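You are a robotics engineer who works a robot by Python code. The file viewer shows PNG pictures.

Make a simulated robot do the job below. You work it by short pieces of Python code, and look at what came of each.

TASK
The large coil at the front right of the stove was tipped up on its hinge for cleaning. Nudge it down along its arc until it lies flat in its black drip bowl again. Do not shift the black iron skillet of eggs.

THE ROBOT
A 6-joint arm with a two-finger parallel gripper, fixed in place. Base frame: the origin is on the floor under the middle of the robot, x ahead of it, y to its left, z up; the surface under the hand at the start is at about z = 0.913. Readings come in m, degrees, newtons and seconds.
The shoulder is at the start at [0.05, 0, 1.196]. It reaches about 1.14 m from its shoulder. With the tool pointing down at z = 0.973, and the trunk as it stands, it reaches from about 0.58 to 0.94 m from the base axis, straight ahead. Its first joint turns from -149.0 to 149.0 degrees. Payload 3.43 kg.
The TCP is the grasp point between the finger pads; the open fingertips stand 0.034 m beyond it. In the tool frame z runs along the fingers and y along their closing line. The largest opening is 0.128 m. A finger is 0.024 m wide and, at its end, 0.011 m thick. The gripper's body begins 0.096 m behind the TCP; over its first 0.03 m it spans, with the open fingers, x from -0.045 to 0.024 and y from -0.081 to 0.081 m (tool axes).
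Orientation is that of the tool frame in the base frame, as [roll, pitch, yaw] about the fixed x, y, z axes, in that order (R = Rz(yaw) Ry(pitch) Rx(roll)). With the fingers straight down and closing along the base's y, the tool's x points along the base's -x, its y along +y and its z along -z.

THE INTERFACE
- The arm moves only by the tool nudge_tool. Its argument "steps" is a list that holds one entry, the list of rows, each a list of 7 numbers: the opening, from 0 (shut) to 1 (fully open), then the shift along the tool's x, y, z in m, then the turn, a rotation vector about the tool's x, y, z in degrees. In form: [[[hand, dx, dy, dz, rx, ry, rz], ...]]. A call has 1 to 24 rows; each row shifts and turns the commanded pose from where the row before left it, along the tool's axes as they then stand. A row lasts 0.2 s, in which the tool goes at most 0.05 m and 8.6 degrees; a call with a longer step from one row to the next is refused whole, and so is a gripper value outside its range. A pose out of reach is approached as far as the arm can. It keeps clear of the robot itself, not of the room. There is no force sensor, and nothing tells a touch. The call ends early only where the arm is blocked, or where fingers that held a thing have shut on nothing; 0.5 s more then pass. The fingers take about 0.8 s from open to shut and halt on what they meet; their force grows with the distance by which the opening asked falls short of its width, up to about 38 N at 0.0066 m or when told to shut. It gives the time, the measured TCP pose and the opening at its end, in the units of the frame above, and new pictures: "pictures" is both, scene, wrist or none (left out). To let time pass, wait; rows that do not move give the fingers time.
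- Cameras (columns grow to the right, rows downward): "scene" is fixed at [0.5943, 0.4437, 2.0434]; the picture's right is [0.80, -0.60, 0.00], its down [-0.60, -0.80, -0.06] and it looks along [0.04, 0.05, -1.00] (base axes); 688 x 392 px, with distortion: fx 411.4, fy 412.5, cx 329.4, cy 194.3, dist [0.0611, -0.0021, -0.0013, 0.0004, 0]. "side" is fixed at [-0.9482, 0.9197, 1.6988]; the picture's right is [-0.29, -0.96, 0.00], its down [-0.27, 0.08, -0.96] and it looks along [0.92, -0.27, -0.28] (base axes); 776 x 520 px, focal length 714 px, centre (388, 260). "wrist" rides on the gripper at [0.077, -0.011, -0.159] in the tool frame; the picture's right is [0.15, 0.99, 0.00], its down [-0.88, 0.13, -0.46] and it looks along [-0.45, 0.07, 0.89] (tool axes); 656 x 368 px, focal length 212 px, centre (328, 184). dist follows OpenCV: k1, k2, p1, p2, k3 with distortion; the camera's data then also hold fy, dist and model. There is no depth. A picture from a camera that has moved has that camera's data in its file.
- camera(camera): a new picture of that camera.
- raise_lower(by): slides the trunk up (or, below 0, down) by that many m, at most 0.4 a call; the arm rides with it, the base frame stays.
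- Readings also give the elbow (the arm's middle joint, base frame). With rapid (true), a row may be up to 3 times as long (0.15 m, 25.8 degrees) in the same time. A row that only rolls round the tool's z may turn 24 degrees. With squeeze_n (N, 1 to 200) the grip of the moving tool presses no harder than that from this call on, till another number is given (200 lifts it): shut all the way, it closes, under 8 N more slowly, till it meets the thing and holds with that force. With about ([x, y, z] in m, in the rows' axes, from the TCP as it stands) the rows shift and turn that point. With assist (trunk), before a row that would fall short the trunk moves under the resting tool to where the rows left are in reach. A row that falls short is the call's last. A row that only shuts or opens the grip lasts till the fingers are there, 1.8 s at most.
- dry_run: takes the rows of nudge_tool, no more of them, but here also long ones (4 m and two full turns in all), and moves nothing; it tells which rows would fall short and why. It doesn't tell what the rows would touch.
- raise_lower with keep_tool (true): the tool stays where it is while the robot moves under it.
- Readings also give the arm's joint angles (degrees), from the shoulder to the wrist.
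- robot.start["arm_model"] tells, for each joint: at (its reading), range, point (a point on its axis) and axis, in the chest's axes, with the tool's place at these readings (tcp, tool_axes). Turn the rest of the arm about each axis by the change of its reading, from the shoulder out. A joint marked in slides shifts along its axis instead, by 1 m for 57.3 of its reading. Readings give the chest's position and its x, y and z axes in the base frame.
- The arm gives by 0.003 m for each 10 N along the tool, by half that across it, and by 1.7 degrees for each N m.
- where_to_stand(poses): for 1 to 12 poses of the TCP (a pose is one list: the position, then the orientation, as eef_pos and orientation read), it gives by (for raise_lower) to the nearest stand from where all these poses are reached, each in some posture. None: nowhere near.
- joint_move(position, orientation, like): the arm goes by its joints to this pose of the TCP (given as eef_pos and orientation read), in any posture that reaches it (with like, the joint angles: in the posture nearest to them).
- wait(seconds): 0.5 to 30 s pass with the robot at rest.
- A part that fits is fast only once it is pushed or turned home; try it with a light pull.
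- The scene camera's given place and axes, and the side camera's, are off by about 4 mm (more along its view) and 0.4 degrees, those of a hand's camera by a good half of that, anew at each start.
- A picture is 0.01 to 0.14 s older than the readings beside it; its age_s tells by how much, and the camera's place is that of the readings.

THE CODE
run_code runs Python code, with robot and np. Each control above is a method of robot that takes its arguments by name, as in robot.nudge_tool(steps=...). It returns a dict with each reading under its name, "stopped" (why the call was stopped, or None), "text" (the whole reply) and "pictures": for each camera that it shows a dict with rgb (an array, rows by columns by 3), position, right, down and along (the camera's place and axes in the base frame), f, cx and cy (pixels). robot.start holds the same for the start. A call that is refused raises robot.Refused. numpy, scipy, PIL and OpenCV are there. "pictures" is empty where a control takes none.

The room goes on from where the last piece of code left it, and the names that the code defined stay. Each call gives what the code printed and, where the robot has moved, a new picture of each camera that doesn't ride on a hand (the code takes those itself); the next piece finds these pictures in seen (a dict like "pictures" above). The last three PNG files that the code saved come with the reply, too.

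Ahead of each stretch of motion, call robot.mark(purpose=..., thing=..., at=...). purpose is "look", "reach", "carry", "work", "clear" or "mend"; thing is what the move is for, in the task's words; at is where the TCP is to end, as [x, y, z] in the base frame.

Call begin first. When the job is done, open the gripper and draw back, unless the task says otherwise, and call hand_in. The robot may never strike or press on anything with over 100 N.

Request:
begin()

```text
The code runs in /workdir/runs/start0.
clock: 0.0
eef_pos: [0.3585, 0.7401, 1.2911]
orientation: [180.0, 0.0, -179.9]
finger_gap: 0.1281
joint angles: [-67.4, 113.0, 0.0, 20.1, 0.0, -113.0, 67.4]
elbow: [0.3247, 0.653, 1.4952]
trunk travel left (down, up): [-0.671, 0.039]
chest position: [-0.0002, 0.0, 1.1963]
chest axes: [[1.0, 0.0004, 0.0002], [-0.0004, 1.0, -0.0001], [-0.0002, 0.0001, 1.0]]
at 0 s; pictures: scene, side
```

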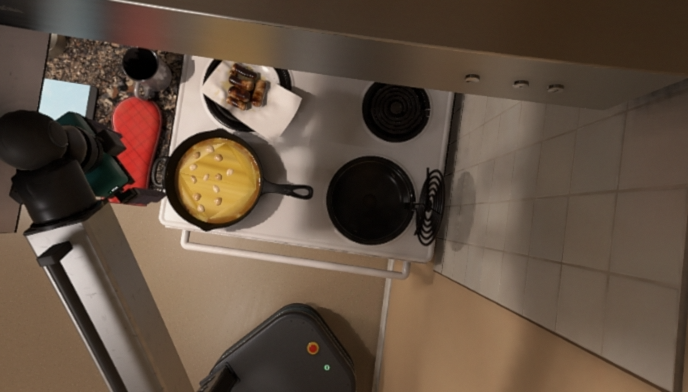

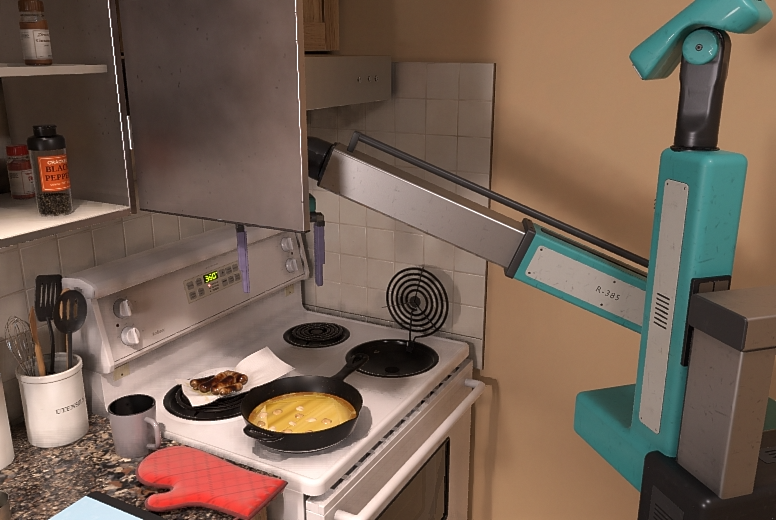

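```python
import cv2, json
from PIL import Image
print({k:v for k,v in robot.start.items() if k not in ('pictures',)})
P={}
for c in ['scene','side','wrist']:
    r=robot.camera(camera=c)
    P[c]=r['pictures'][c]
    print(c,{k:v for k,v in P[c].items() if k!='rgb'})
def crop(p,x0,y0,x1,y1,s,name):
    im=Image.fromarray(np.asarray(p['rgb']).astype(np.uint8)).crop((x0,y0,x1,y1)).resize(((x1-x0)*s,(y1-y0)*s),Image.BICUBIC)
    im.save(name)
crop(P['scene'],310,130,490,280,6,'a.png')
crop(P['side'],330,250,490,400,6,'b.png')
crop(P['wrist'],0,0,656,368,2,'c.png')
```

```text
{'stopped': None, 'text': 'clock: 0.0\neef_pos: [0.3585, 0.7401, 1.2911]\norientation: [180.0, 0.0, -179.9]\nfinger_gap: 0.1281\njoint angles: [-67.4, 113.0, 0.0, 20.1, 0.0, -113.0, 67.4]\nelbow: [0.3247, 0.653, 1.4952]\ntrunk travel left (down, up): [-0.671, 0.039]\nchest position: [-0.0002, 0.0, 1.1963]\nchest axes: [[1.0, 0.0004, 0.0002], [-0.0004, 1.0, -0.0001], [-0.0002, 0.0001, 1.0]]', 'clock': 0.0, 'eef_pos': [0.3585, 0.7401, 1.2911], 'orientation': [180.0, 0.0, -179.9], 'finger_gap': 0.1281, 'joint angles': [-67.4, 113.0, 0.0, 20.1, 0.0, -113.0, 67.4], 'elbow': [0.3247, 0.653, 1.4952], 'trunk travel left (down, up)': [-0.671, 0.039], 'chest position': [-0.0002, 0.0, 1.1963], 'chest axes': [[1.0, 0.0004, 0.0002], [-0.0004, 1.0, -0.0001], [-0.0002, 0.0001, 1.0]], 'arm_model': {'at': [-67.41, 113.02, 0.0, 20.11, -0.02, -113.02, 67.39], 'range': [[-147.0, 147.0], [38.0, 138.0], [0.0, 0.0], [0.0, 22.0], [-164.0, 164.0], [-115.0, 115.0], [-172.0, 172.0]], 'point': [[0.0502, -0.0001, -0.1299], [0.0502, -0.0001, 0.0001], [0.1916, 0.3398, 0.1566], [0.3227, 0.655, 0.3016], [0.3227, 0.655, 0.3016], [0.3581, 0.74, 0.3407], [0.3581, 0.74, 0.2757]], 'axis': [[-0.0002, 0.0001, -1.0], [0.9233, -0.3841, -0.0002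], [0.0, 0.0, 0.0], [0.3535, 0.8498, 0.391], [0.3535, 0.8498, 0.391], [0.9233, -0.3842, 0.0002], [0.0002, 0.0, -1.0]], 'slides': [False, False, False, True, False, False, False], 'tcp': [0.3581, 0.74, 0.0947], 'tool_axes': [[-1.0, -0.0003, -0.0002], [-0.0003, 1.0, 0.0], [0.0002, 0.0, -1.0]]}}
scene {'position': array([0.5943, 0.4437, 2.0434]), 'right': array([ 0.7979, -0.6028,  0.    ]), 'down': array([-0.6017, -0.7964, -0.0615]), 'along': array([ 0.0371,  0.049 , -0.9981]), 'f': 411.4, 'cx': 329.4, 'cy': 194.3, 'fy': 412.5, 'dist': array([ 0.0611, -0.0021, -0.0013,  0.0004,  0.    ]), 'model': 'radial', 'age_s': 0.042}
side {'position': array([-0.9482,  0.9197,  1.6988]), 'right': array([-0.2863, -0.9581,  0.    ]), 'down': array([-0.2727,  0.0815, -0.9587]), 'along': array([ 0.9185, -0.2744, -0.2846]), 'f': 714.3, 'cx': 388.0, 'cy': 260.0, 'age_s': 0.027}
wrist {'position': array([0.2808, 0.7299, 1.4508]), 'right': array([-1.462e-01,  9.892e-01,  8.000e-04]), 'down': array([0.8802, 0.1297, 0.4565]), 'along': array([ 0.4515,  0.0675, -0.8897]), 'f': 212.2, 'cx': 328.0, 'cy': 184.0, 'age_s': 0.023}
at 0 s; pictures: a.png, b.png, c.png
```

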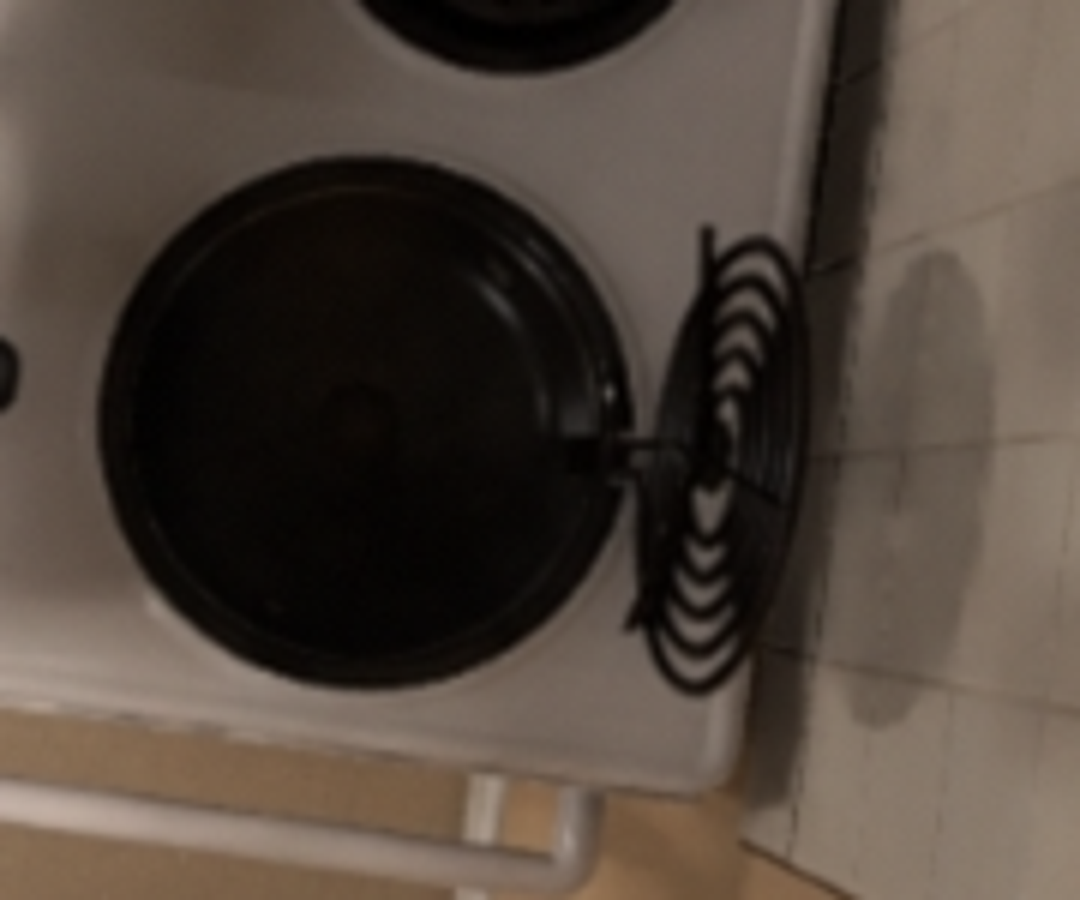

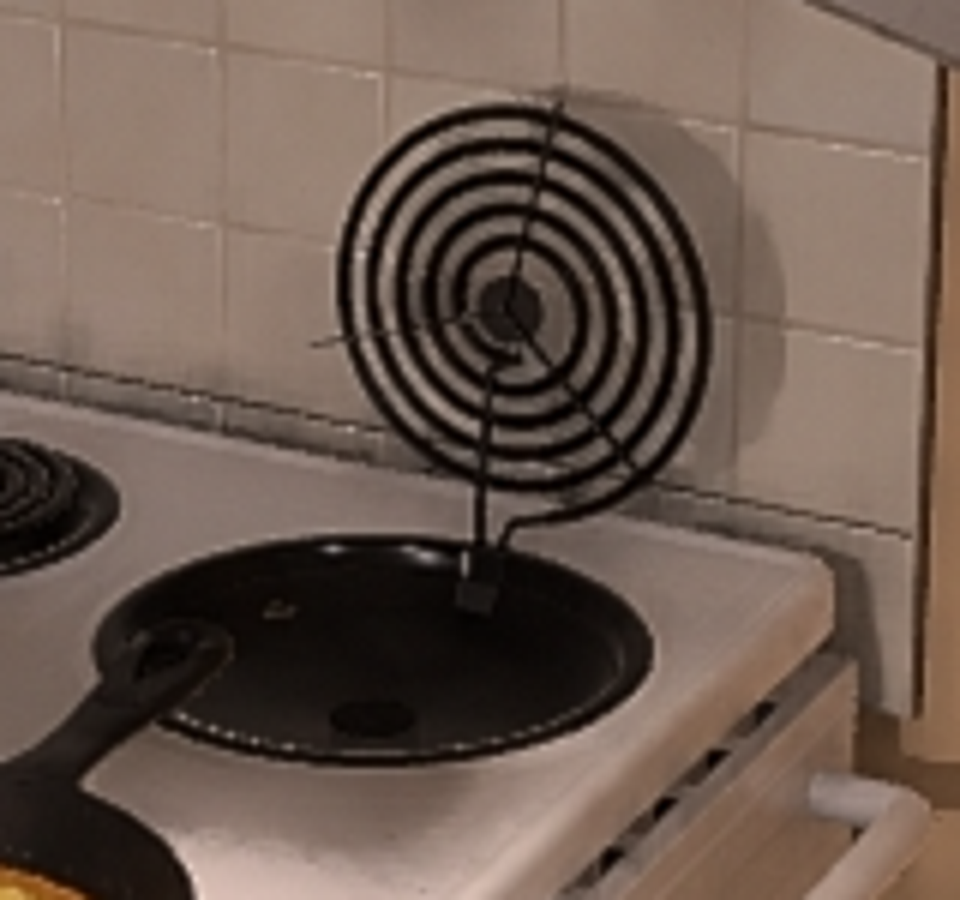

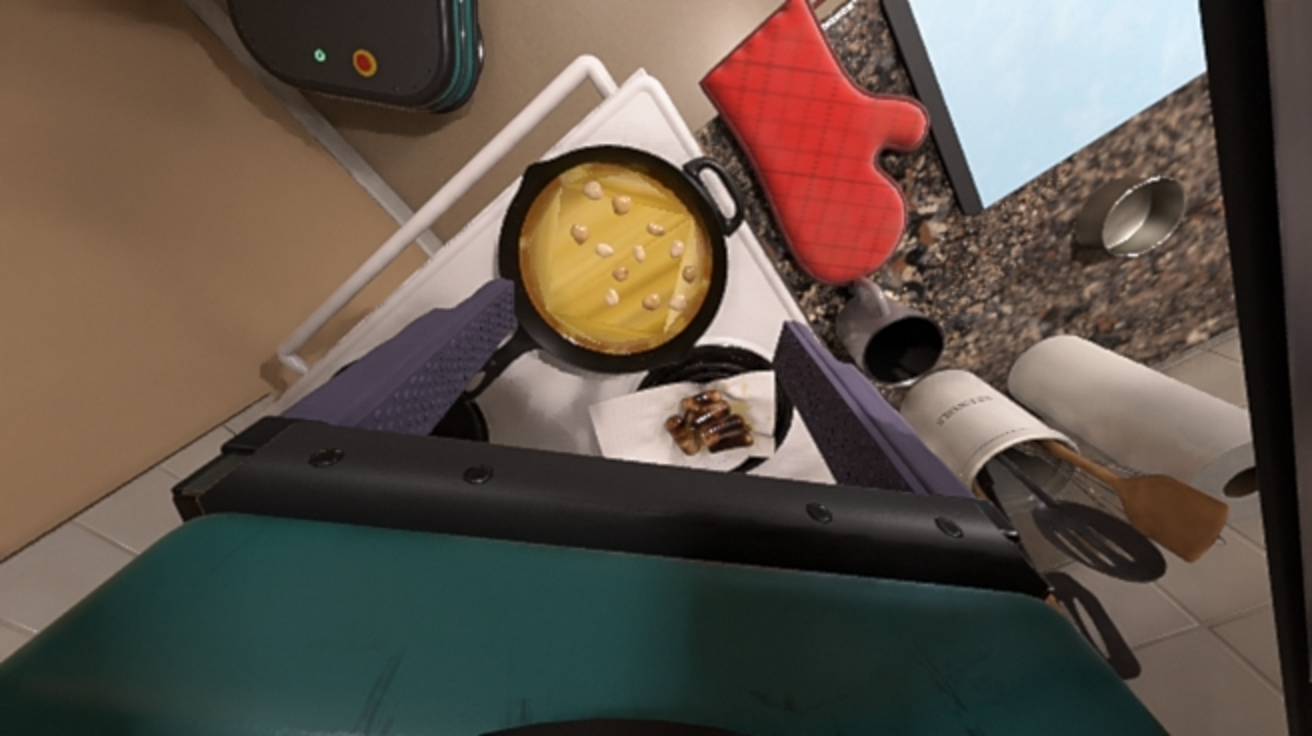

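```python
np.set_printoptions(precision=4,suppress=True)
def ray(p,u,v):
    fy=p.get('fy',p['f'])
    if 'dist' in p:
        K=np.array([[p['f'],0,p['cx']],[0,fy,p['cy']],[0,0,1]])
        x,y=cv2.undistortPoints(np.array([[[u,v]]],float),K,np.array(p['dist'],float))[0,0]
    else: x,y=(u-p['cx'])/p['f'],(v-p['cy'])/fy
    d=x*np.array(p['right'])+y*np.array(p['down'])+np.array(p['along'])
    return np.array(p['position']),d/np.linalg.norm(d)
def proj(p,X):
    X=np.atleast_2d(X)-np.array(p['position'])
    c=np.stack([X@p['right'],X@p['down'],X@p['along']],1)
    fy=p.get('fy',p['f'])
    K=np.array([[p['f'],0,p['cx']],[0,fy,p['cy']],[0,0,1]])
    return cv2.projectPoints(c,np.zeros(3),np.zeros(3),K,np.array(p.get('dist',np.zeros(5)),float))[0][:,0]
def tri(*rs):
    A=np.zeros((3,3));b=np.zeros(3)
    for o,d in rs:
        M=np.eye(3)-np.outer(d,d);A+=M;b+=M@o
    X=np.linalg.solve(A,b)
    return X,[np.linalg.norm(np.cross(X-o,d)) for o,d in rs]
def onz(r,z):
    o,d=r;return o+d*(z-o[2])/d[2]
sc=lambda u,v:ray(P['scene'],310+(u+.5)/6-.5,130+(v+.5)/6-.5)
sd=lambda u,v:ray(P['side'],330+(u+.5)/6-.5,250+(v+.5)/6-.5)
for n,a,b in [('hub',(715,450),(510,308)),('armback',(707,228),(312,346)),('armtop',(782,503),(560,100)),('armfront',(627,630),(645,480)),('hinge',(582,455),(477,597)),('bowlhole',(355,415),(372,718)),('corner',(725,785),(828,570))]:
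    print(n,tri(sc(*a),sd(*b)))
def enh(p,x0,y0,x1,y1,s,name,g=0.5):
    a=(np.asarray(p['rgb'])/255.)**g*255
    Image.fromarray(a.astype(np.uint8)).crop((x0,y0,x1,y1)).resize(((x1-x0)*s,(y1-y0)*s),Image.LANCZOS).save(name)
enh(P['scene'],390,155,470,255,10,'a.png')
enh(P['side'],375,255,465,365,10,'b.png',0.7)
enh(P['scene'],0,0,688,392,2,'c.png',0.7)
```

```text
hub (array([0.8101, 0.3223, 1.03  ]), [np.float64(0.004157013105685397), np.float64(0.004157013105685332)])
armback (array([0.8727, 0.3968, 0.9974]), [np.float64(0.0020751271089156677), np.float64(0.0020751271089153867)])
armtop (array([0.7957, 0.3043, 1.1325]), [np.float64(0.003980057925988138), np.float64(0.0039800579259882275)])
armfront (array([0.7462, 0.2773, 0.9647]), [np.float64(0.002914053602505387), np.float64(0.002914053602505374)])
hinge (array([0.7884, 0.3431, 0.8979]), [np.float64(0.003069111299400766), np.float64(0.003069111299400877)])
bowlhole (array([0.7172, 0.4182, 0.8793]), [np.float64(0.005705485496623748), np.float64(0.005705485496623689)])
corner (array([0.7463, 0.1867, 0.9091]), [np.float64(0.003534124164221982), np.float64(0.0035341241642221815)])
at 0 s; pictures: a.png, b.png, c.png
```

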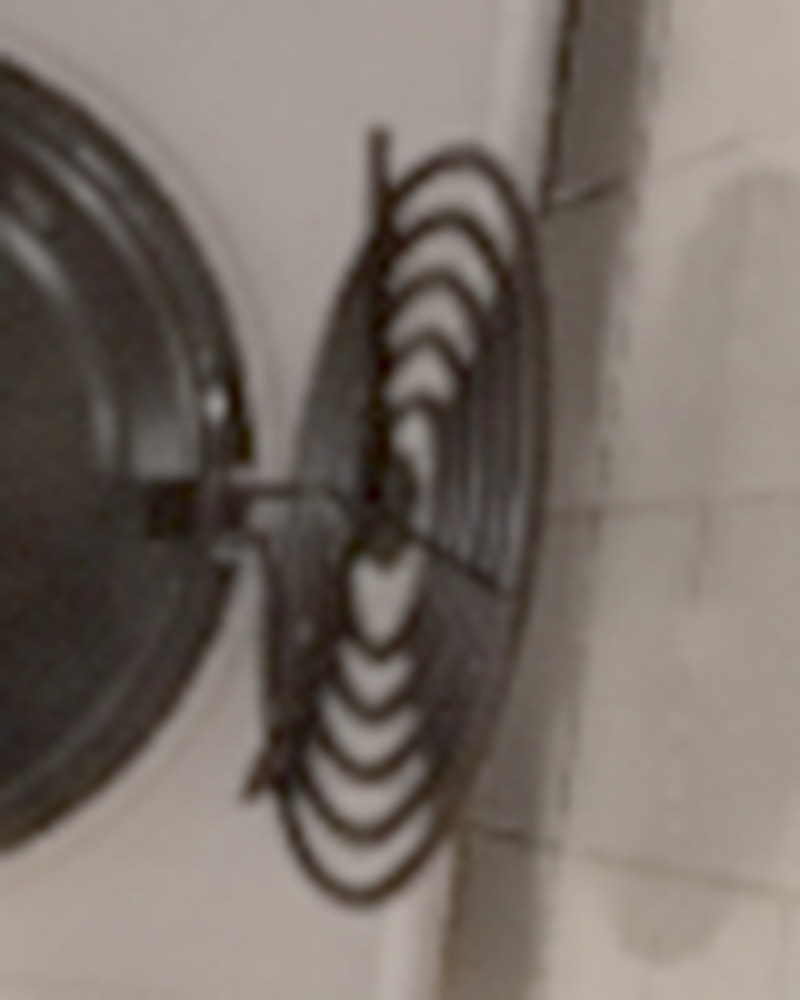

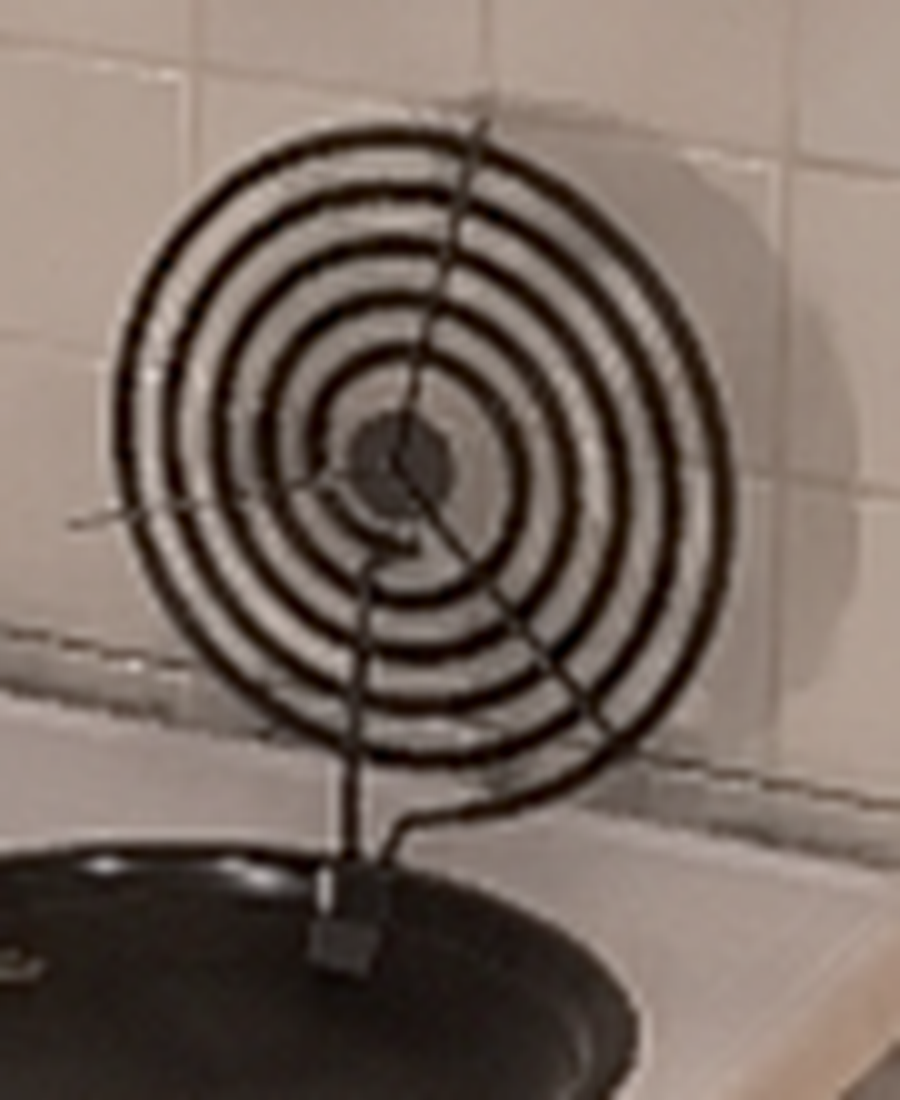

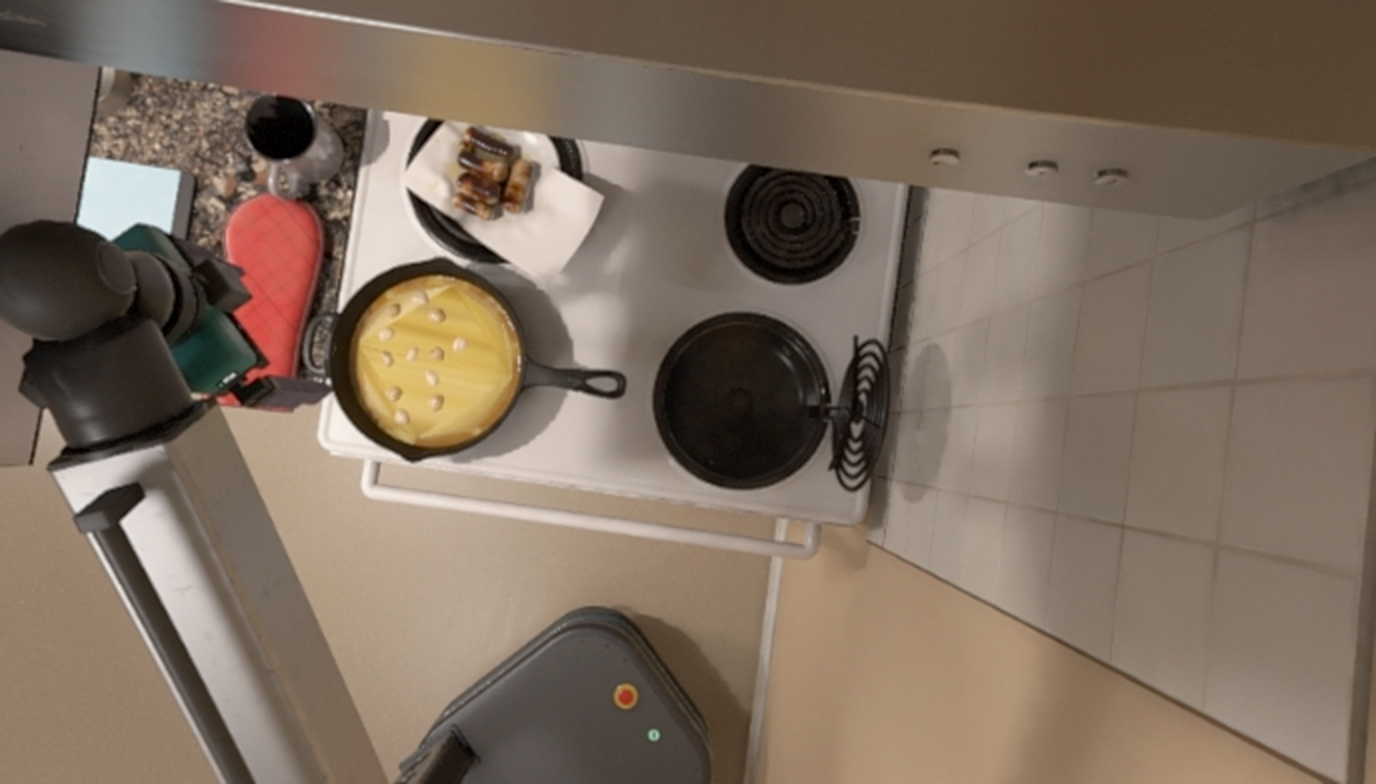

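```python
enh(P['side'],280,0,520,200,5,'a.png',0.7)
enh(P['side'],260,200,520,420,5,'b.png',0.7)
enh(P['scene'],420,50,688,392,3,'c.png',0.7)
S2=lambda u,v:ray(P['scene'],(u+.5)/2-.5,(v+.5)/2-.5)
a=onz(sc(0,705),0.9);b=onz(sc(690,797),0.9);print(a,b,np.degrees(np.arctan2(*(b-a)[1::-1])))
a=onz(S2(375,492),0.82);b=onz(S2(800,551),0.82);print(a,b,np.degrees(np.arctan2(*(b-a)[1::-1])))
a=onz(S2(0,52),1.55);b=onz(S2(1208,220),1.55);print(a,b,np.degrees(np.arctan2(*(b-a)[1::-1])))
```

```text
[0.5053 0.4166 0.9   ] [0.7325 0.1933 0.9   ] -44.51071311389221
[0.2158 0.6347 0.82  ] [0.6613 0.19   0.82  ] -44.94663167398005
[0.4219 0.8603 1.55  ] [0.9315 0.3519 1.55  ] -44.930110708165465
at 0 s; pictures: a.png, b.png, c.png
```

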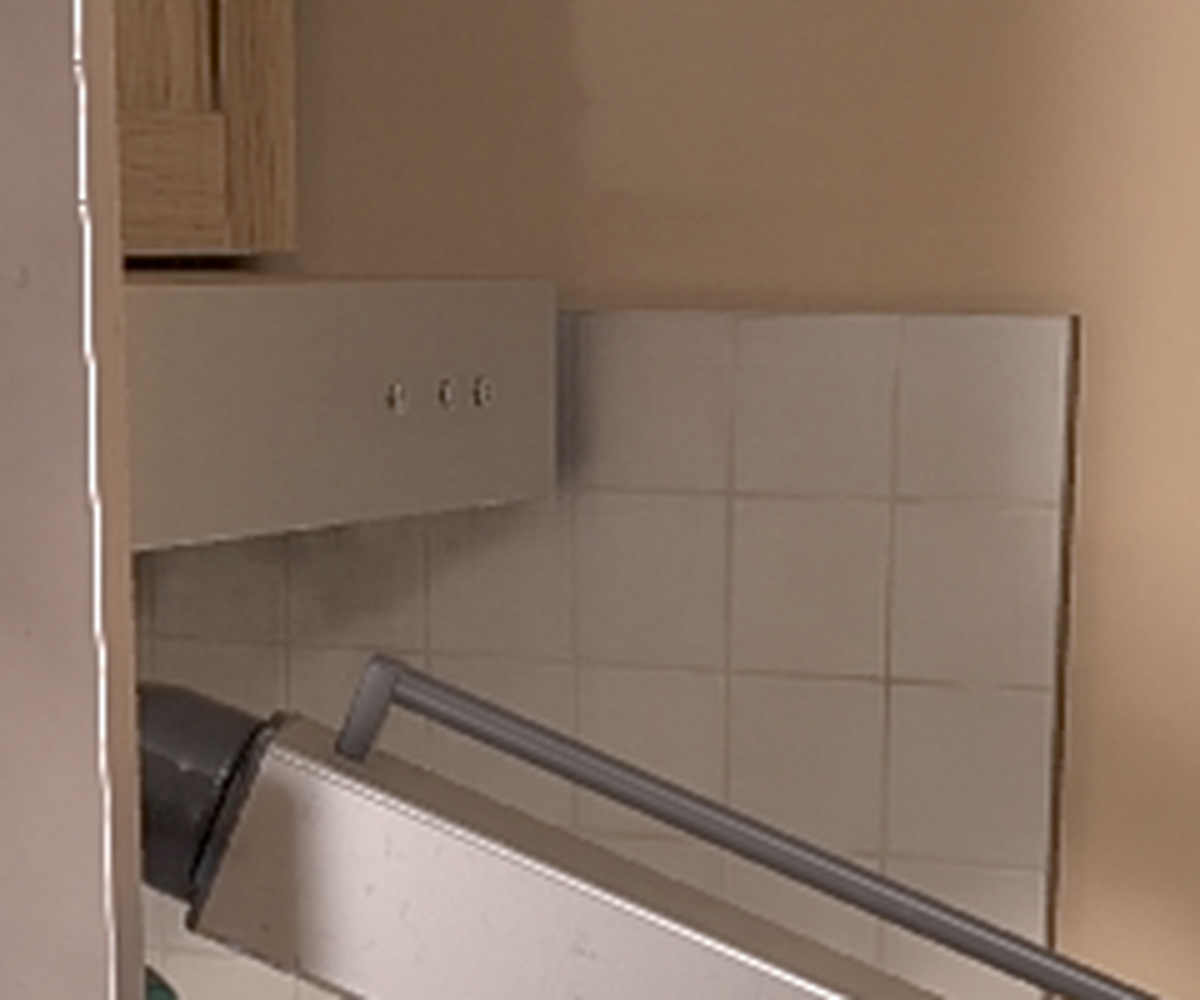

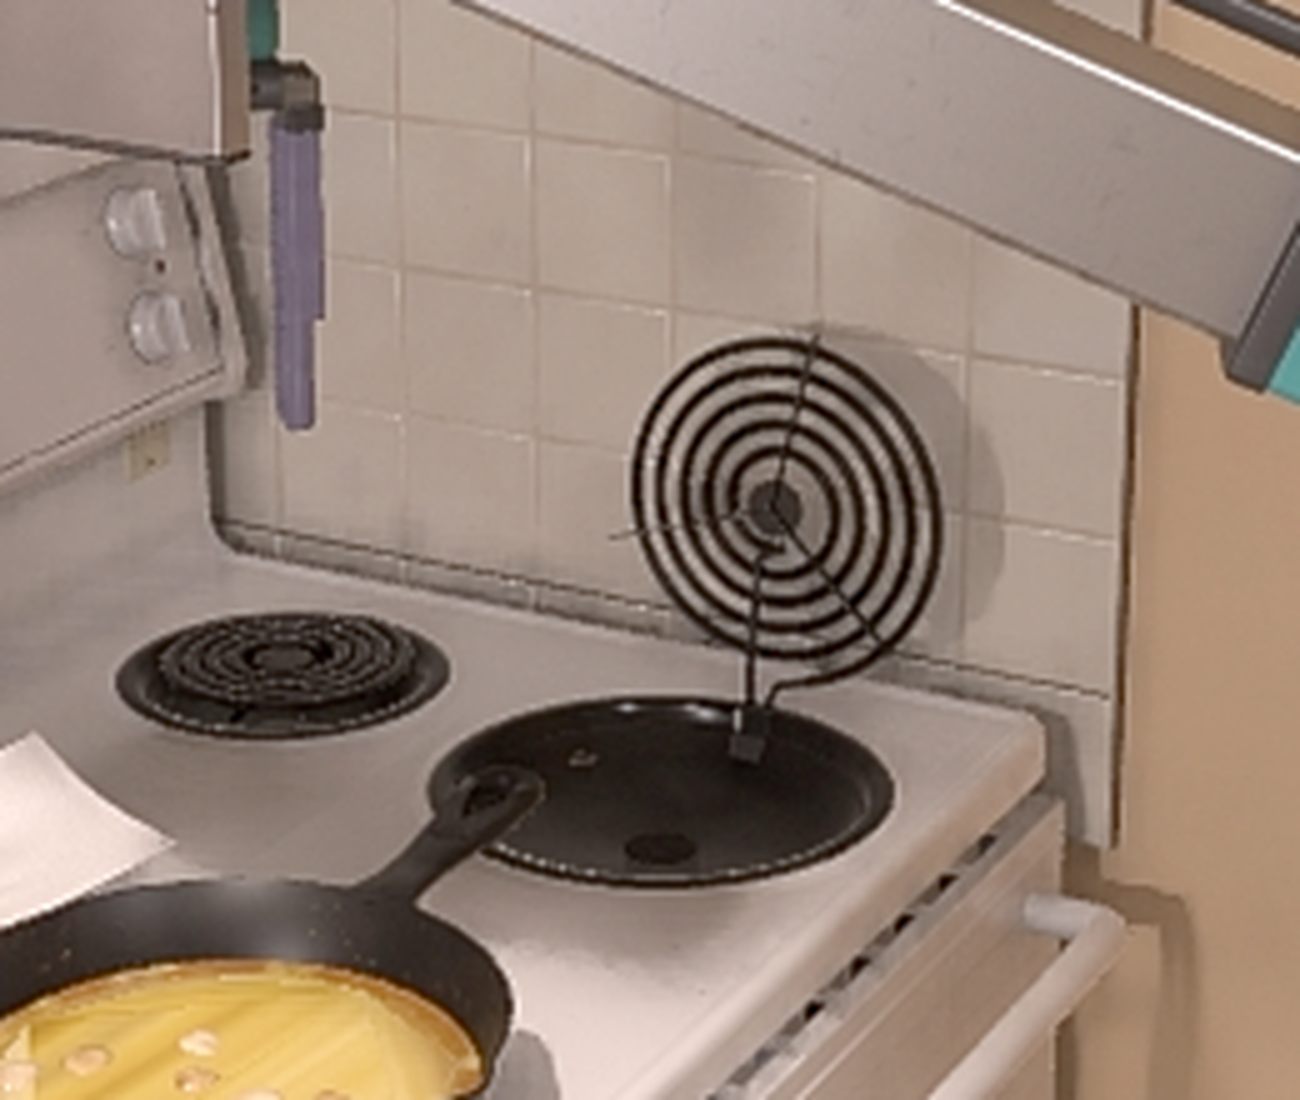

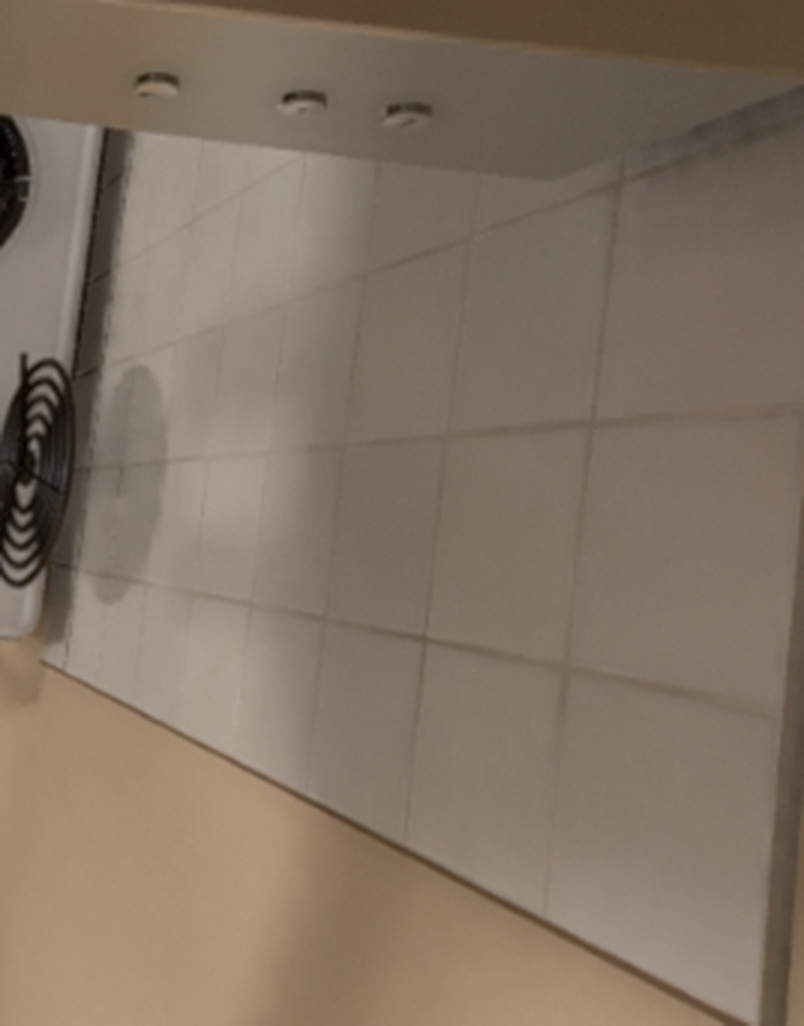

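```python
th=np.radians(-44.9)
U=np.array([np.cos(th),np.sin(th),0]);V=np.array([-np.sin(th),np.cos(th),0]);Z=np.array([0,0,1.])
M=np.stack([U,V,Z])
def cr(cam,x0,y0,s): return lambda u,v:ray(P[cam],x0+(u+.5)/s-.5,y0+(v+.5)/s-.5)
A=cr('side',280,0,5);B=cr('side',260,200,5);C=cr('scene',420,50,3)
s10=cr('scene',390,155,10);d10=cr('side',375,255,10)
W2=cr('wrist',0,0,2)
for n,*rs in [('hoodcorner',A(556,498),C(553,179)),('knob1',A(398,397),C(157,88)),('knob3',A(484,392),C(408,118)),
 ('tile',A(732,493),C(592,423)),('tile',A(893,499),C(567,665)),('tile',A(728,670),C(449,436)),('tile',A(887,680),C(427,638)),('tile',B(818,176),C(343,444)),('tile',B(967,355),C(250,603)),('tile bottom',B(1113,848),C(42,660)),
 ('handle tip',B(520,772),S2(626,385)),('hub',s10(385,505),d10(397,465)),('armback',s10(378,127),d10(68,526)),('armtop',s10(500,590),d10(486,118)),('blockbot',s10(145,510),d10(340,968)),('blocktop',s10(230,510),d10(360,865)),('bend',s10(262,542),d10(402,825)),
 ]:
    X,e=tri(*rs);print(n,X,M@X,np.round(e,4))
# bowl rim
from scipy.optimize import least_squares
pts1=[sc(*p) for p in [(97,420),(365,153),(633,400),(370,691),(180,230),(555,235),(170,605),(555,612)]]
pts2=[sd(*p) for p in [(92,648),(655,650),(372,766),(370,533),(200,560),(560,567),(550,738),(200,738)]]
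def res(x):
    return [np.linalg.norm(onz(r,x[2])[:2]-x[:2])-x[3] for r in pts1+pts2]
s=least_squares(res,[.72,.42,.915,.12]);print(s.x,M@s.x[:3],s.fun)
print(M@np.array(robot.start['eef_pos']))
# finger check
e=np.array(robot.start['eef_pos'])
for sg in(1,-1):
    X=e+np.array([0,sg*(.064+.0055),-.034]);print(proj(P['side'],X),proj(P['scene'],X),proj(P['wrist'],X)*2)
print((260+295/5,200+428/5))
```

```text
hoodcorner [0.9198 0.3546 1.5676] [0.4012 0.9004 1.5676] [0.0008 0.0008]
knob1 [0.7972 0.471  1.6259] [0.2322 0.8963 1.6259] [0.0008 0.0008]
knob3 [0.8564 0.4112 1.6255] [0.3164 0.8958 1.6255] [0.0001 0.0001]
tile [0.8701 0.274  1.5715] [0.4229 0.8083 1.5715] [0.0021 0.0021]
tile [0.8063 0.2094 1.5708] [0.4233 0.7175 1.5708] [0.0029 0.0029]
tile [0.872  0.2739 1.4788] [0.4244 0.8095 1.4788] [0.0018 0.0018]
tile [0.8077 0.209  1.4782] [0.4246 0.7182 1.4782] [0.0025 0.0025]
tile [0.9647 0.2317 1.1742] [0.5197 0.8451 1.1742] [0.0084 0.0084]
tile [0.8721 0.1648 1.088 ] [0.5014 0.7323 1.088 ] [0.0157 0.0157]
tile bottom [0.7479 0.1403 0.8272] [0.4307 0.6273 0.8272] [0.0051 0.0051]
handle tip [0.6016 0.5223 0.9862] [0.0575 0.7946 0.9862] [0.0035 0.0035]
hub [0.8081 0.3231 1.0304] [0.3443 0.7993 1.0304] [0.0034 0.0034]
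armback [0.873  0.3975 0.9976] [0.3378 0.8978 0.9976] [0.0022 0.0022]
armtop [0.7948 0.3043 1.1325] [0.3482 0.7766 1.1325] [0.0043 0.0043]
blockbot [0.7832 0.3465 0.8937] [0.3102 0.7983 0.8937] [0.0033 0.0033]
blocktop [0.7981 0.3352 0.9171] [0.3287 0.8007 0.9171] [0.0025 0.0025]
bend [0.7975 0.3237 0.9279] [0.3364 0.7922 0.9279] [0.003 0.003]
[0.716  0.4161 0.9158 0.1224] [0.2134 0.8002 0.9158] [ 0.0013  0.0038 -0.0008 -0.0032  0.0023  0.001  -0.0014 -0.0037 -0.0025
  0.0054  0.0009  0.0015 -0.0034  0.0007  0.0015 -0.0035]
[-0.2685  0.7773  1.2911]
[[246.5112 290.6276]] [[114.0894 140.7012]] [[790.2718 348.6635]]
[[318.6095 283.986 ]] [[157.9183 199.2552]] [[509.5892 310.1575]]
(319.0, 285.6)
at 0 s; pictures: none, as the robot has not moved
```

```python
from scipy.ndimage import map_coordinates, gaussian_filter
from scipy.optimize import minimize
def toB(p): return np.asarray(p)@M
def onu(r,u):
    o,d=r;return M@(o+d*(u-o@U)/(d@U))
for p in [(397,465),(395,135),(122,420),(725,520),(430,760),(400,352),(520,470),(410,600)]:
    print(p,onu(d10(*p),0.352))
for p,z in [((543,450),1.122),((465,153),1.035),((357,900),1.03),((300,470),0.945),((425,405),1.03),((380,652),1.03)]:
    print(p,M@onz(s10(*p),z))
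def spiral(x,n=900):
    cu,cv,cz,tilt,yaw,r0,pitch=x[:7]
    a=np.linspace(0.1,5*2*np.pi-0.1,n)
    r=r0+pitch*a/(2*np.pi)
    # starts at the bottom, goes to back (+v), top, front
    h=-r*np.cos(a);w=r*np.sin(a)
    ev=np.array([np.sin(yaw),np.cos(yaw),0]);en=np.array([np.cos(yaw),-np.sin(yaw),0])
    eh=np.cos(tilt)*Z+np.sin(tilt)*en
    return np.array([cu,cv,cz])+np.outer(h,eh)+np.outer(w,ev)
G={c:gaussian_filter(np.asarray(P[c]['rgb']).mean(2),0.5) for c in ['scene','side']}
def cost(x):
    X=toB(spiral(x));t=0
    for c in G:
        q=proj(P[c],X+(x[7]*V if c=='side' else 0))
        t+=map_coordinates(G[c],[q[:,1],q[:,0]],order=1).mean()
    return t
best=None
rng=np.random.default_rng(0)
sc_=np.array([.002,.002,.002,.02,.02,.001,.0003,.002])
for i in range(25):
    x0=np.array([.352,.803,1.03,.04,0,.024,.0153,-.006])+rng.normal(size=8)*sc_
    r=minimize(lambda y:cost(x0+y*sc_),np.zeros(8),method='Nelder-Mead',options=dict(initial_simplex=np.vstack([np.zeros(8),np.eye(8)]),maxfev=900))
    if best is None or r.fun<best[0]: best=(r.fun,x0+r.x*sc_);print(best)
xs=best[1]
def overlay(p,Xs,x0,y0,x1,y1,s,name,g=.7):
    a=(np.asarray(p['rgb'])/255.)**g*255
    im=np.array(Image.fromarray(a.astype(np.uint8)).crop((x0,y0,x1,y1)).resize(((x1-x0)*s,(y1-y0)*s),Image.LANCZOS))
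    for q in proj(p,Xs):
        if np.all(np.abs(q)<5000): cv2.circle(im,(int((q[0]+.5-x0)*s),int((q[1]+.5-y0)*s)),1,(0,255,0),-1)
    Image.fromarray(im).save(name)
overlay(P['scene'],toB(spiral(xs)),390,155,470,255,10,'a.png')
overlay(P['side'],toB(spiral(xs))+xs[7]*V,375,255,465,365,10,'b.png')
```

```text
(397, 465) [0.352  0.7993 1.0281]
(395, 135) [0.352  0.801  1.1234]
(122, 420) [0.352  0.8856 1.0269]
(725, 520) [0.352  0.7006 1.0292]
(430, 760) [0.352  0.788  0.9427]
(400, 352) [0.352  0.7987 1.0612]
(520, 470) [0.352  0.7618 1.0331]
(410, 600) [0.352  0.7948 0.9891]
(543, 450) [0.3547 0.8131 1.122 ]
(465, 153) [0.3504 0.8902 1.035 ]
(357, 900) [0.3477 0.706  1.03  ]
(300, 470) [0.3392 0.8143 0.945 ]
(425, 405) [0.3495 0.8281 1.03  ]
(380, 652) [0.346  0.7666 1.03  ]
(np.float64(33.7714674477224), array([ 0.3461,  0.8014,  1.0311,  0.0852,  0.0007,  0.024 ,  0.015 ,
       -0.0073]))
(np.float64(33.7713702576482), array([ 0.3461,  0.8014,  1.0311,  0.0852,  0.0007,  0.024 ,  0.015 ,
       -0.0073]))
(np.float64(33.77136742630239), array([ 0.3461,  0.8014,  1.0311,  0.0851,  0.0007,  0.024 ,  0.015 ,
       -0.0073]))
at 0 s; pictures: a.png, b.png
```

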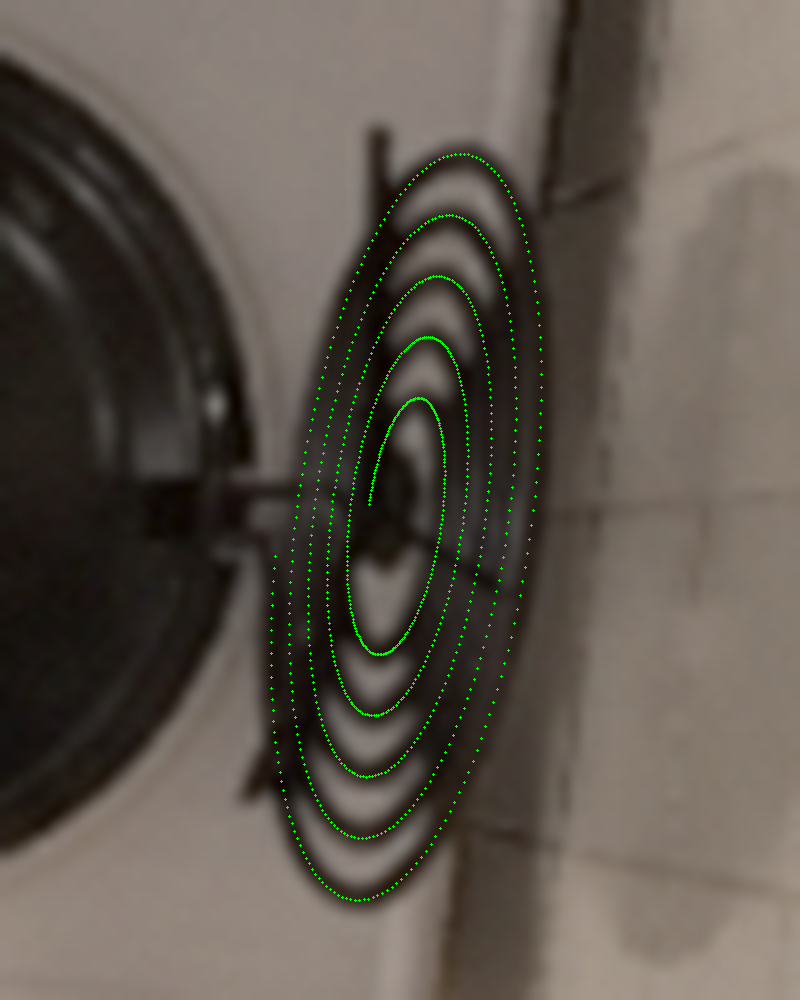

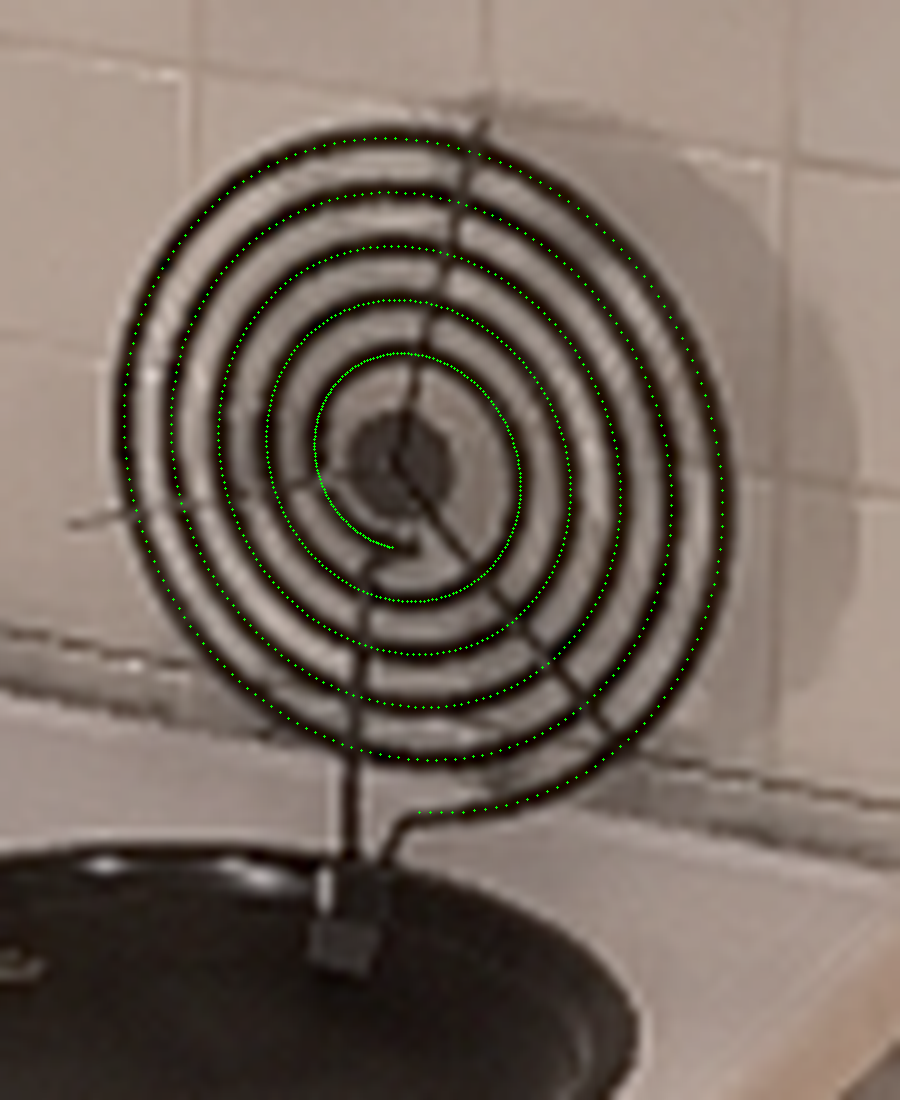

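```python
from scipy.spatial.transform import Rotation as Rot, Slerp
def Rtool(a):
    a=np.radians(a)
    return np.stack([-np.cos(a)*U-np.sin(a)*Z,V,np.sin(a)*U-np.cos(a)*Z],1)
H=np.array([0.327,0.800,0.918]);RC=0.185;NO=0.0135
def arc_pose(t,a):
    tr=np.radians(t)
    E=H+RC*np.array([-np.cos(tr),0,np.sin(tr)])+NO*np.array([np.sin(tr),0,np.cos(tr)])
    R=Rtool(a)
    return toB(E)-R@np.array([0.012,0,0.034]),R
def pose(r): return np.array(r['eef_pos']),Rot.from_euler('xyz',r['orientation'],degrees=True).as_matrix()
def mkrows(p0,poses,hand):
    p,R=p0;rows=[]
    for i,(q,Q) in enumerate(poses):
        h=hand[i] if hasattr(hand,'__len__') else hand
        rows.append([float(h)]+[float(x) for x in R.T@(q-p)]+[float(x) for x in Rot.from_matrix(R.T@Q).as_rotvec(degrees=True)])
        p,R=q,Q
    return rows
p0=pose(robot.start)
pin=arc_pose(102,20)
ppre=(pin[0]-pin[1][:,2]*0.065,pin[1])
print(M@pin[0],M@ppre[0],M@(ppre[0]+ppre[1]@[.012,0,.034]))
# smooth curve to the pose over the gap
c0,c3=p0[0],ppre[0];c1=c0+0.25*U;c2=c3-0.06*U+0.06*Z
tt=np.linspace(0,1,400)[:,None]
cur=(1-tt)**3*c0+3*(1-tt)**2*tt*c1+3*(1-tt)*tt**2*c2+tt**3*c3
L=np.r_[0,np.cumsum(np.linalg.norm(np.diff(cur,axis=0),axis=1))]
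w=np.array([.3,.65]+[1]*12+[.8,.55,.35,.15]);s=np.cumsum(w)/w.sum()
sl=Slerp([0,1],Rot.from_matrix([p0[1],ppre[1]]))
app=[(np.array([np.interp(x*L[-1],L,cur[:,k]) for k in range(3)]),sl(min(x,1)).as_matrix()) for x in s]
rows1=mkrows(p0,app,np.clip(1-s*1.6,0,1))
for (q,Q),r in zip(app,rows1): print(M@(q+Q[:,2]*.034),M@(q-Q[:,2]*.246),round(np.linalg.norm(r[1:4]),3),round(np.linalg.norm(r[4:]),1))
print(robot.dry_run(steps=[rows1])['text'])
allp=[app[5],app[10],ppre,pin]+[arc_pose(t,20*max(0,(t-10))/92) for t in range(90,-1,-10)]
print(robot.dry_run(steps=[mkrows(p0,allp,0)])['text'])
# height of the small rear coil, as a reference
print(M@tri(S2(792,215),B(285,655))[0])
```

```text
[0.3783 0.8    1.1322] [0.3561 0.8    1.1933] [0.3564 0.8    1.1572]
[-0.2553  0.7774  1.2571] [-0.2572  0.7766  1.5371] 0.013 1.0
[-0.2267  0.7778  1.2568] [-0.2327  0.7755  1.5367] 0.028 2.2
[-0.1828  0.7786  1.2558] [-0.1952  0.7742  1.5355] 0.043 3.3
[-0.1388  0.7797  1.2542] [-0.1578  0.7735  1.5335] 0.043 3.3
[-0.0949  0.781   1.252 ] [-0.1205  0.7734  1.5307] 0.043 3.3
[-0.051   0.7825  1.2491] [-0.0833  0.7739  1.5271] 0.043 3.3
[-0.0072  0.7842  1.2457] [-0.0461  0.7748  1.5228] 0.043 3.3
[0.0365 0.786  1.2416] [-0.009   0.7763  1.5177] 0.043 3.3
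[0.0802 0.7879 1.2368] [0.028  0.7782 1.5117] 0.043 3.3
[0.1238 0.7899 1.2312] [0.0649 0.7805 1.5048] 0.043 3.3
[0.1672 0.7919 1.2247] [0.1017 0.7833 1.4968] 0.043 3.3
[0.2104 0.7939 1.217 ] [0.1384 0.7864 1.4875] 0.043 3.3
[0.2532 0.7959 1.2078] [0.1749 0.7899 1.4766] 0.043 3.3
[0.2955 0.7978 1.1963] [0.2109 0.7936 1.4632] 0.043 3.3
[0.3285 0.7991 1.1846] [0.239  0.7966 1.4499] 0.035 2.7
[0.3501 0.7998 1.1741] [0.2573 0.7985 1.4383] 0.024 1.8
[0.3628 0.8    1.1656] [0.2679 0.7996 1.4291] 0.015 1.2
[0.3677 0.8    1.1613] [0.2719 0.8    1.4244] 0.006 0.5
every row is in reach
every row is in reach
[0.2475 1.0596 0.9282]
at 0 s; pictures: scene, side
```

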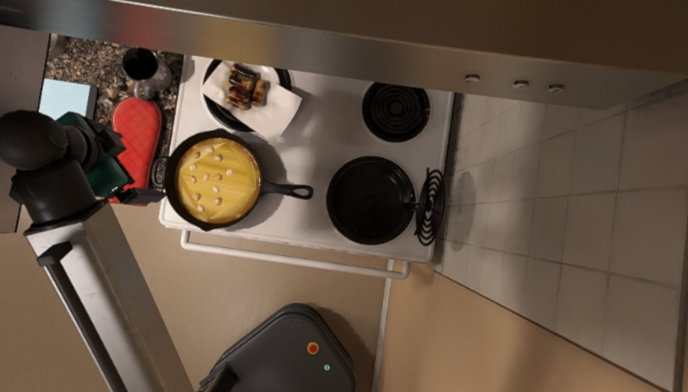

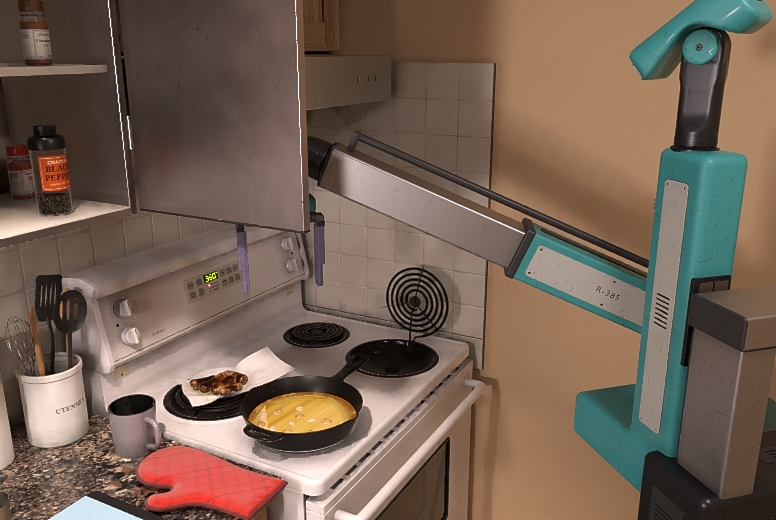

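```python
robot.mark(purpose="reach",thing="large coil at the front right",at=[float(x) for x in pin[0]])
r=robot.nudge_tool(steps=[rows1],pictures="both")
print(r['text'],r['stopped'])
print(M@pose(r)[0],M@ppre[0],Rot.from_matrix(ppre[1].T@pose(r)[1]).as_rotvec(degrees=True))
W1=r['pictures']['wrist'];r1=r
overlay(W1,toB(spiral(xs)),0,0,656,368,2,'a.png',.8)
sdp=robot.camera(camera='side')['pictures']['side']
enh(sdp,330,110,530,390,4,'b.png',.8)
```

```text
clock: 4.0
eef_pos: [0.8171, 0.315, 1.1923]
orientation: [179.9, 20.0, 135.0]
finger_gap: 0.0
joint angles: [-27.8, 105.9, 0.0, 17.8, -19.3, -99.2, 68.7]
elbow: [0.6766, 0.3275, 1.3963]
joints allow a turn about the tool's z of: [100.0, -60.0]
trunk travel left (down, up): [-0.671, 0.039]
chest position: [0.0, -0.0001, 1.1963]
chest axes: [[1.0, 0.0004, 0.0], [-0.0004, 1.0, 0.0], [0.0, 0.0, 1.0]] None
[0.3564 0.7999 1.1923] [0.3561 0.8    1.1933] [-0.0658 -0.0001  0.094 ]
at 4 s; pictures: scene, side, a.png, b.png
```

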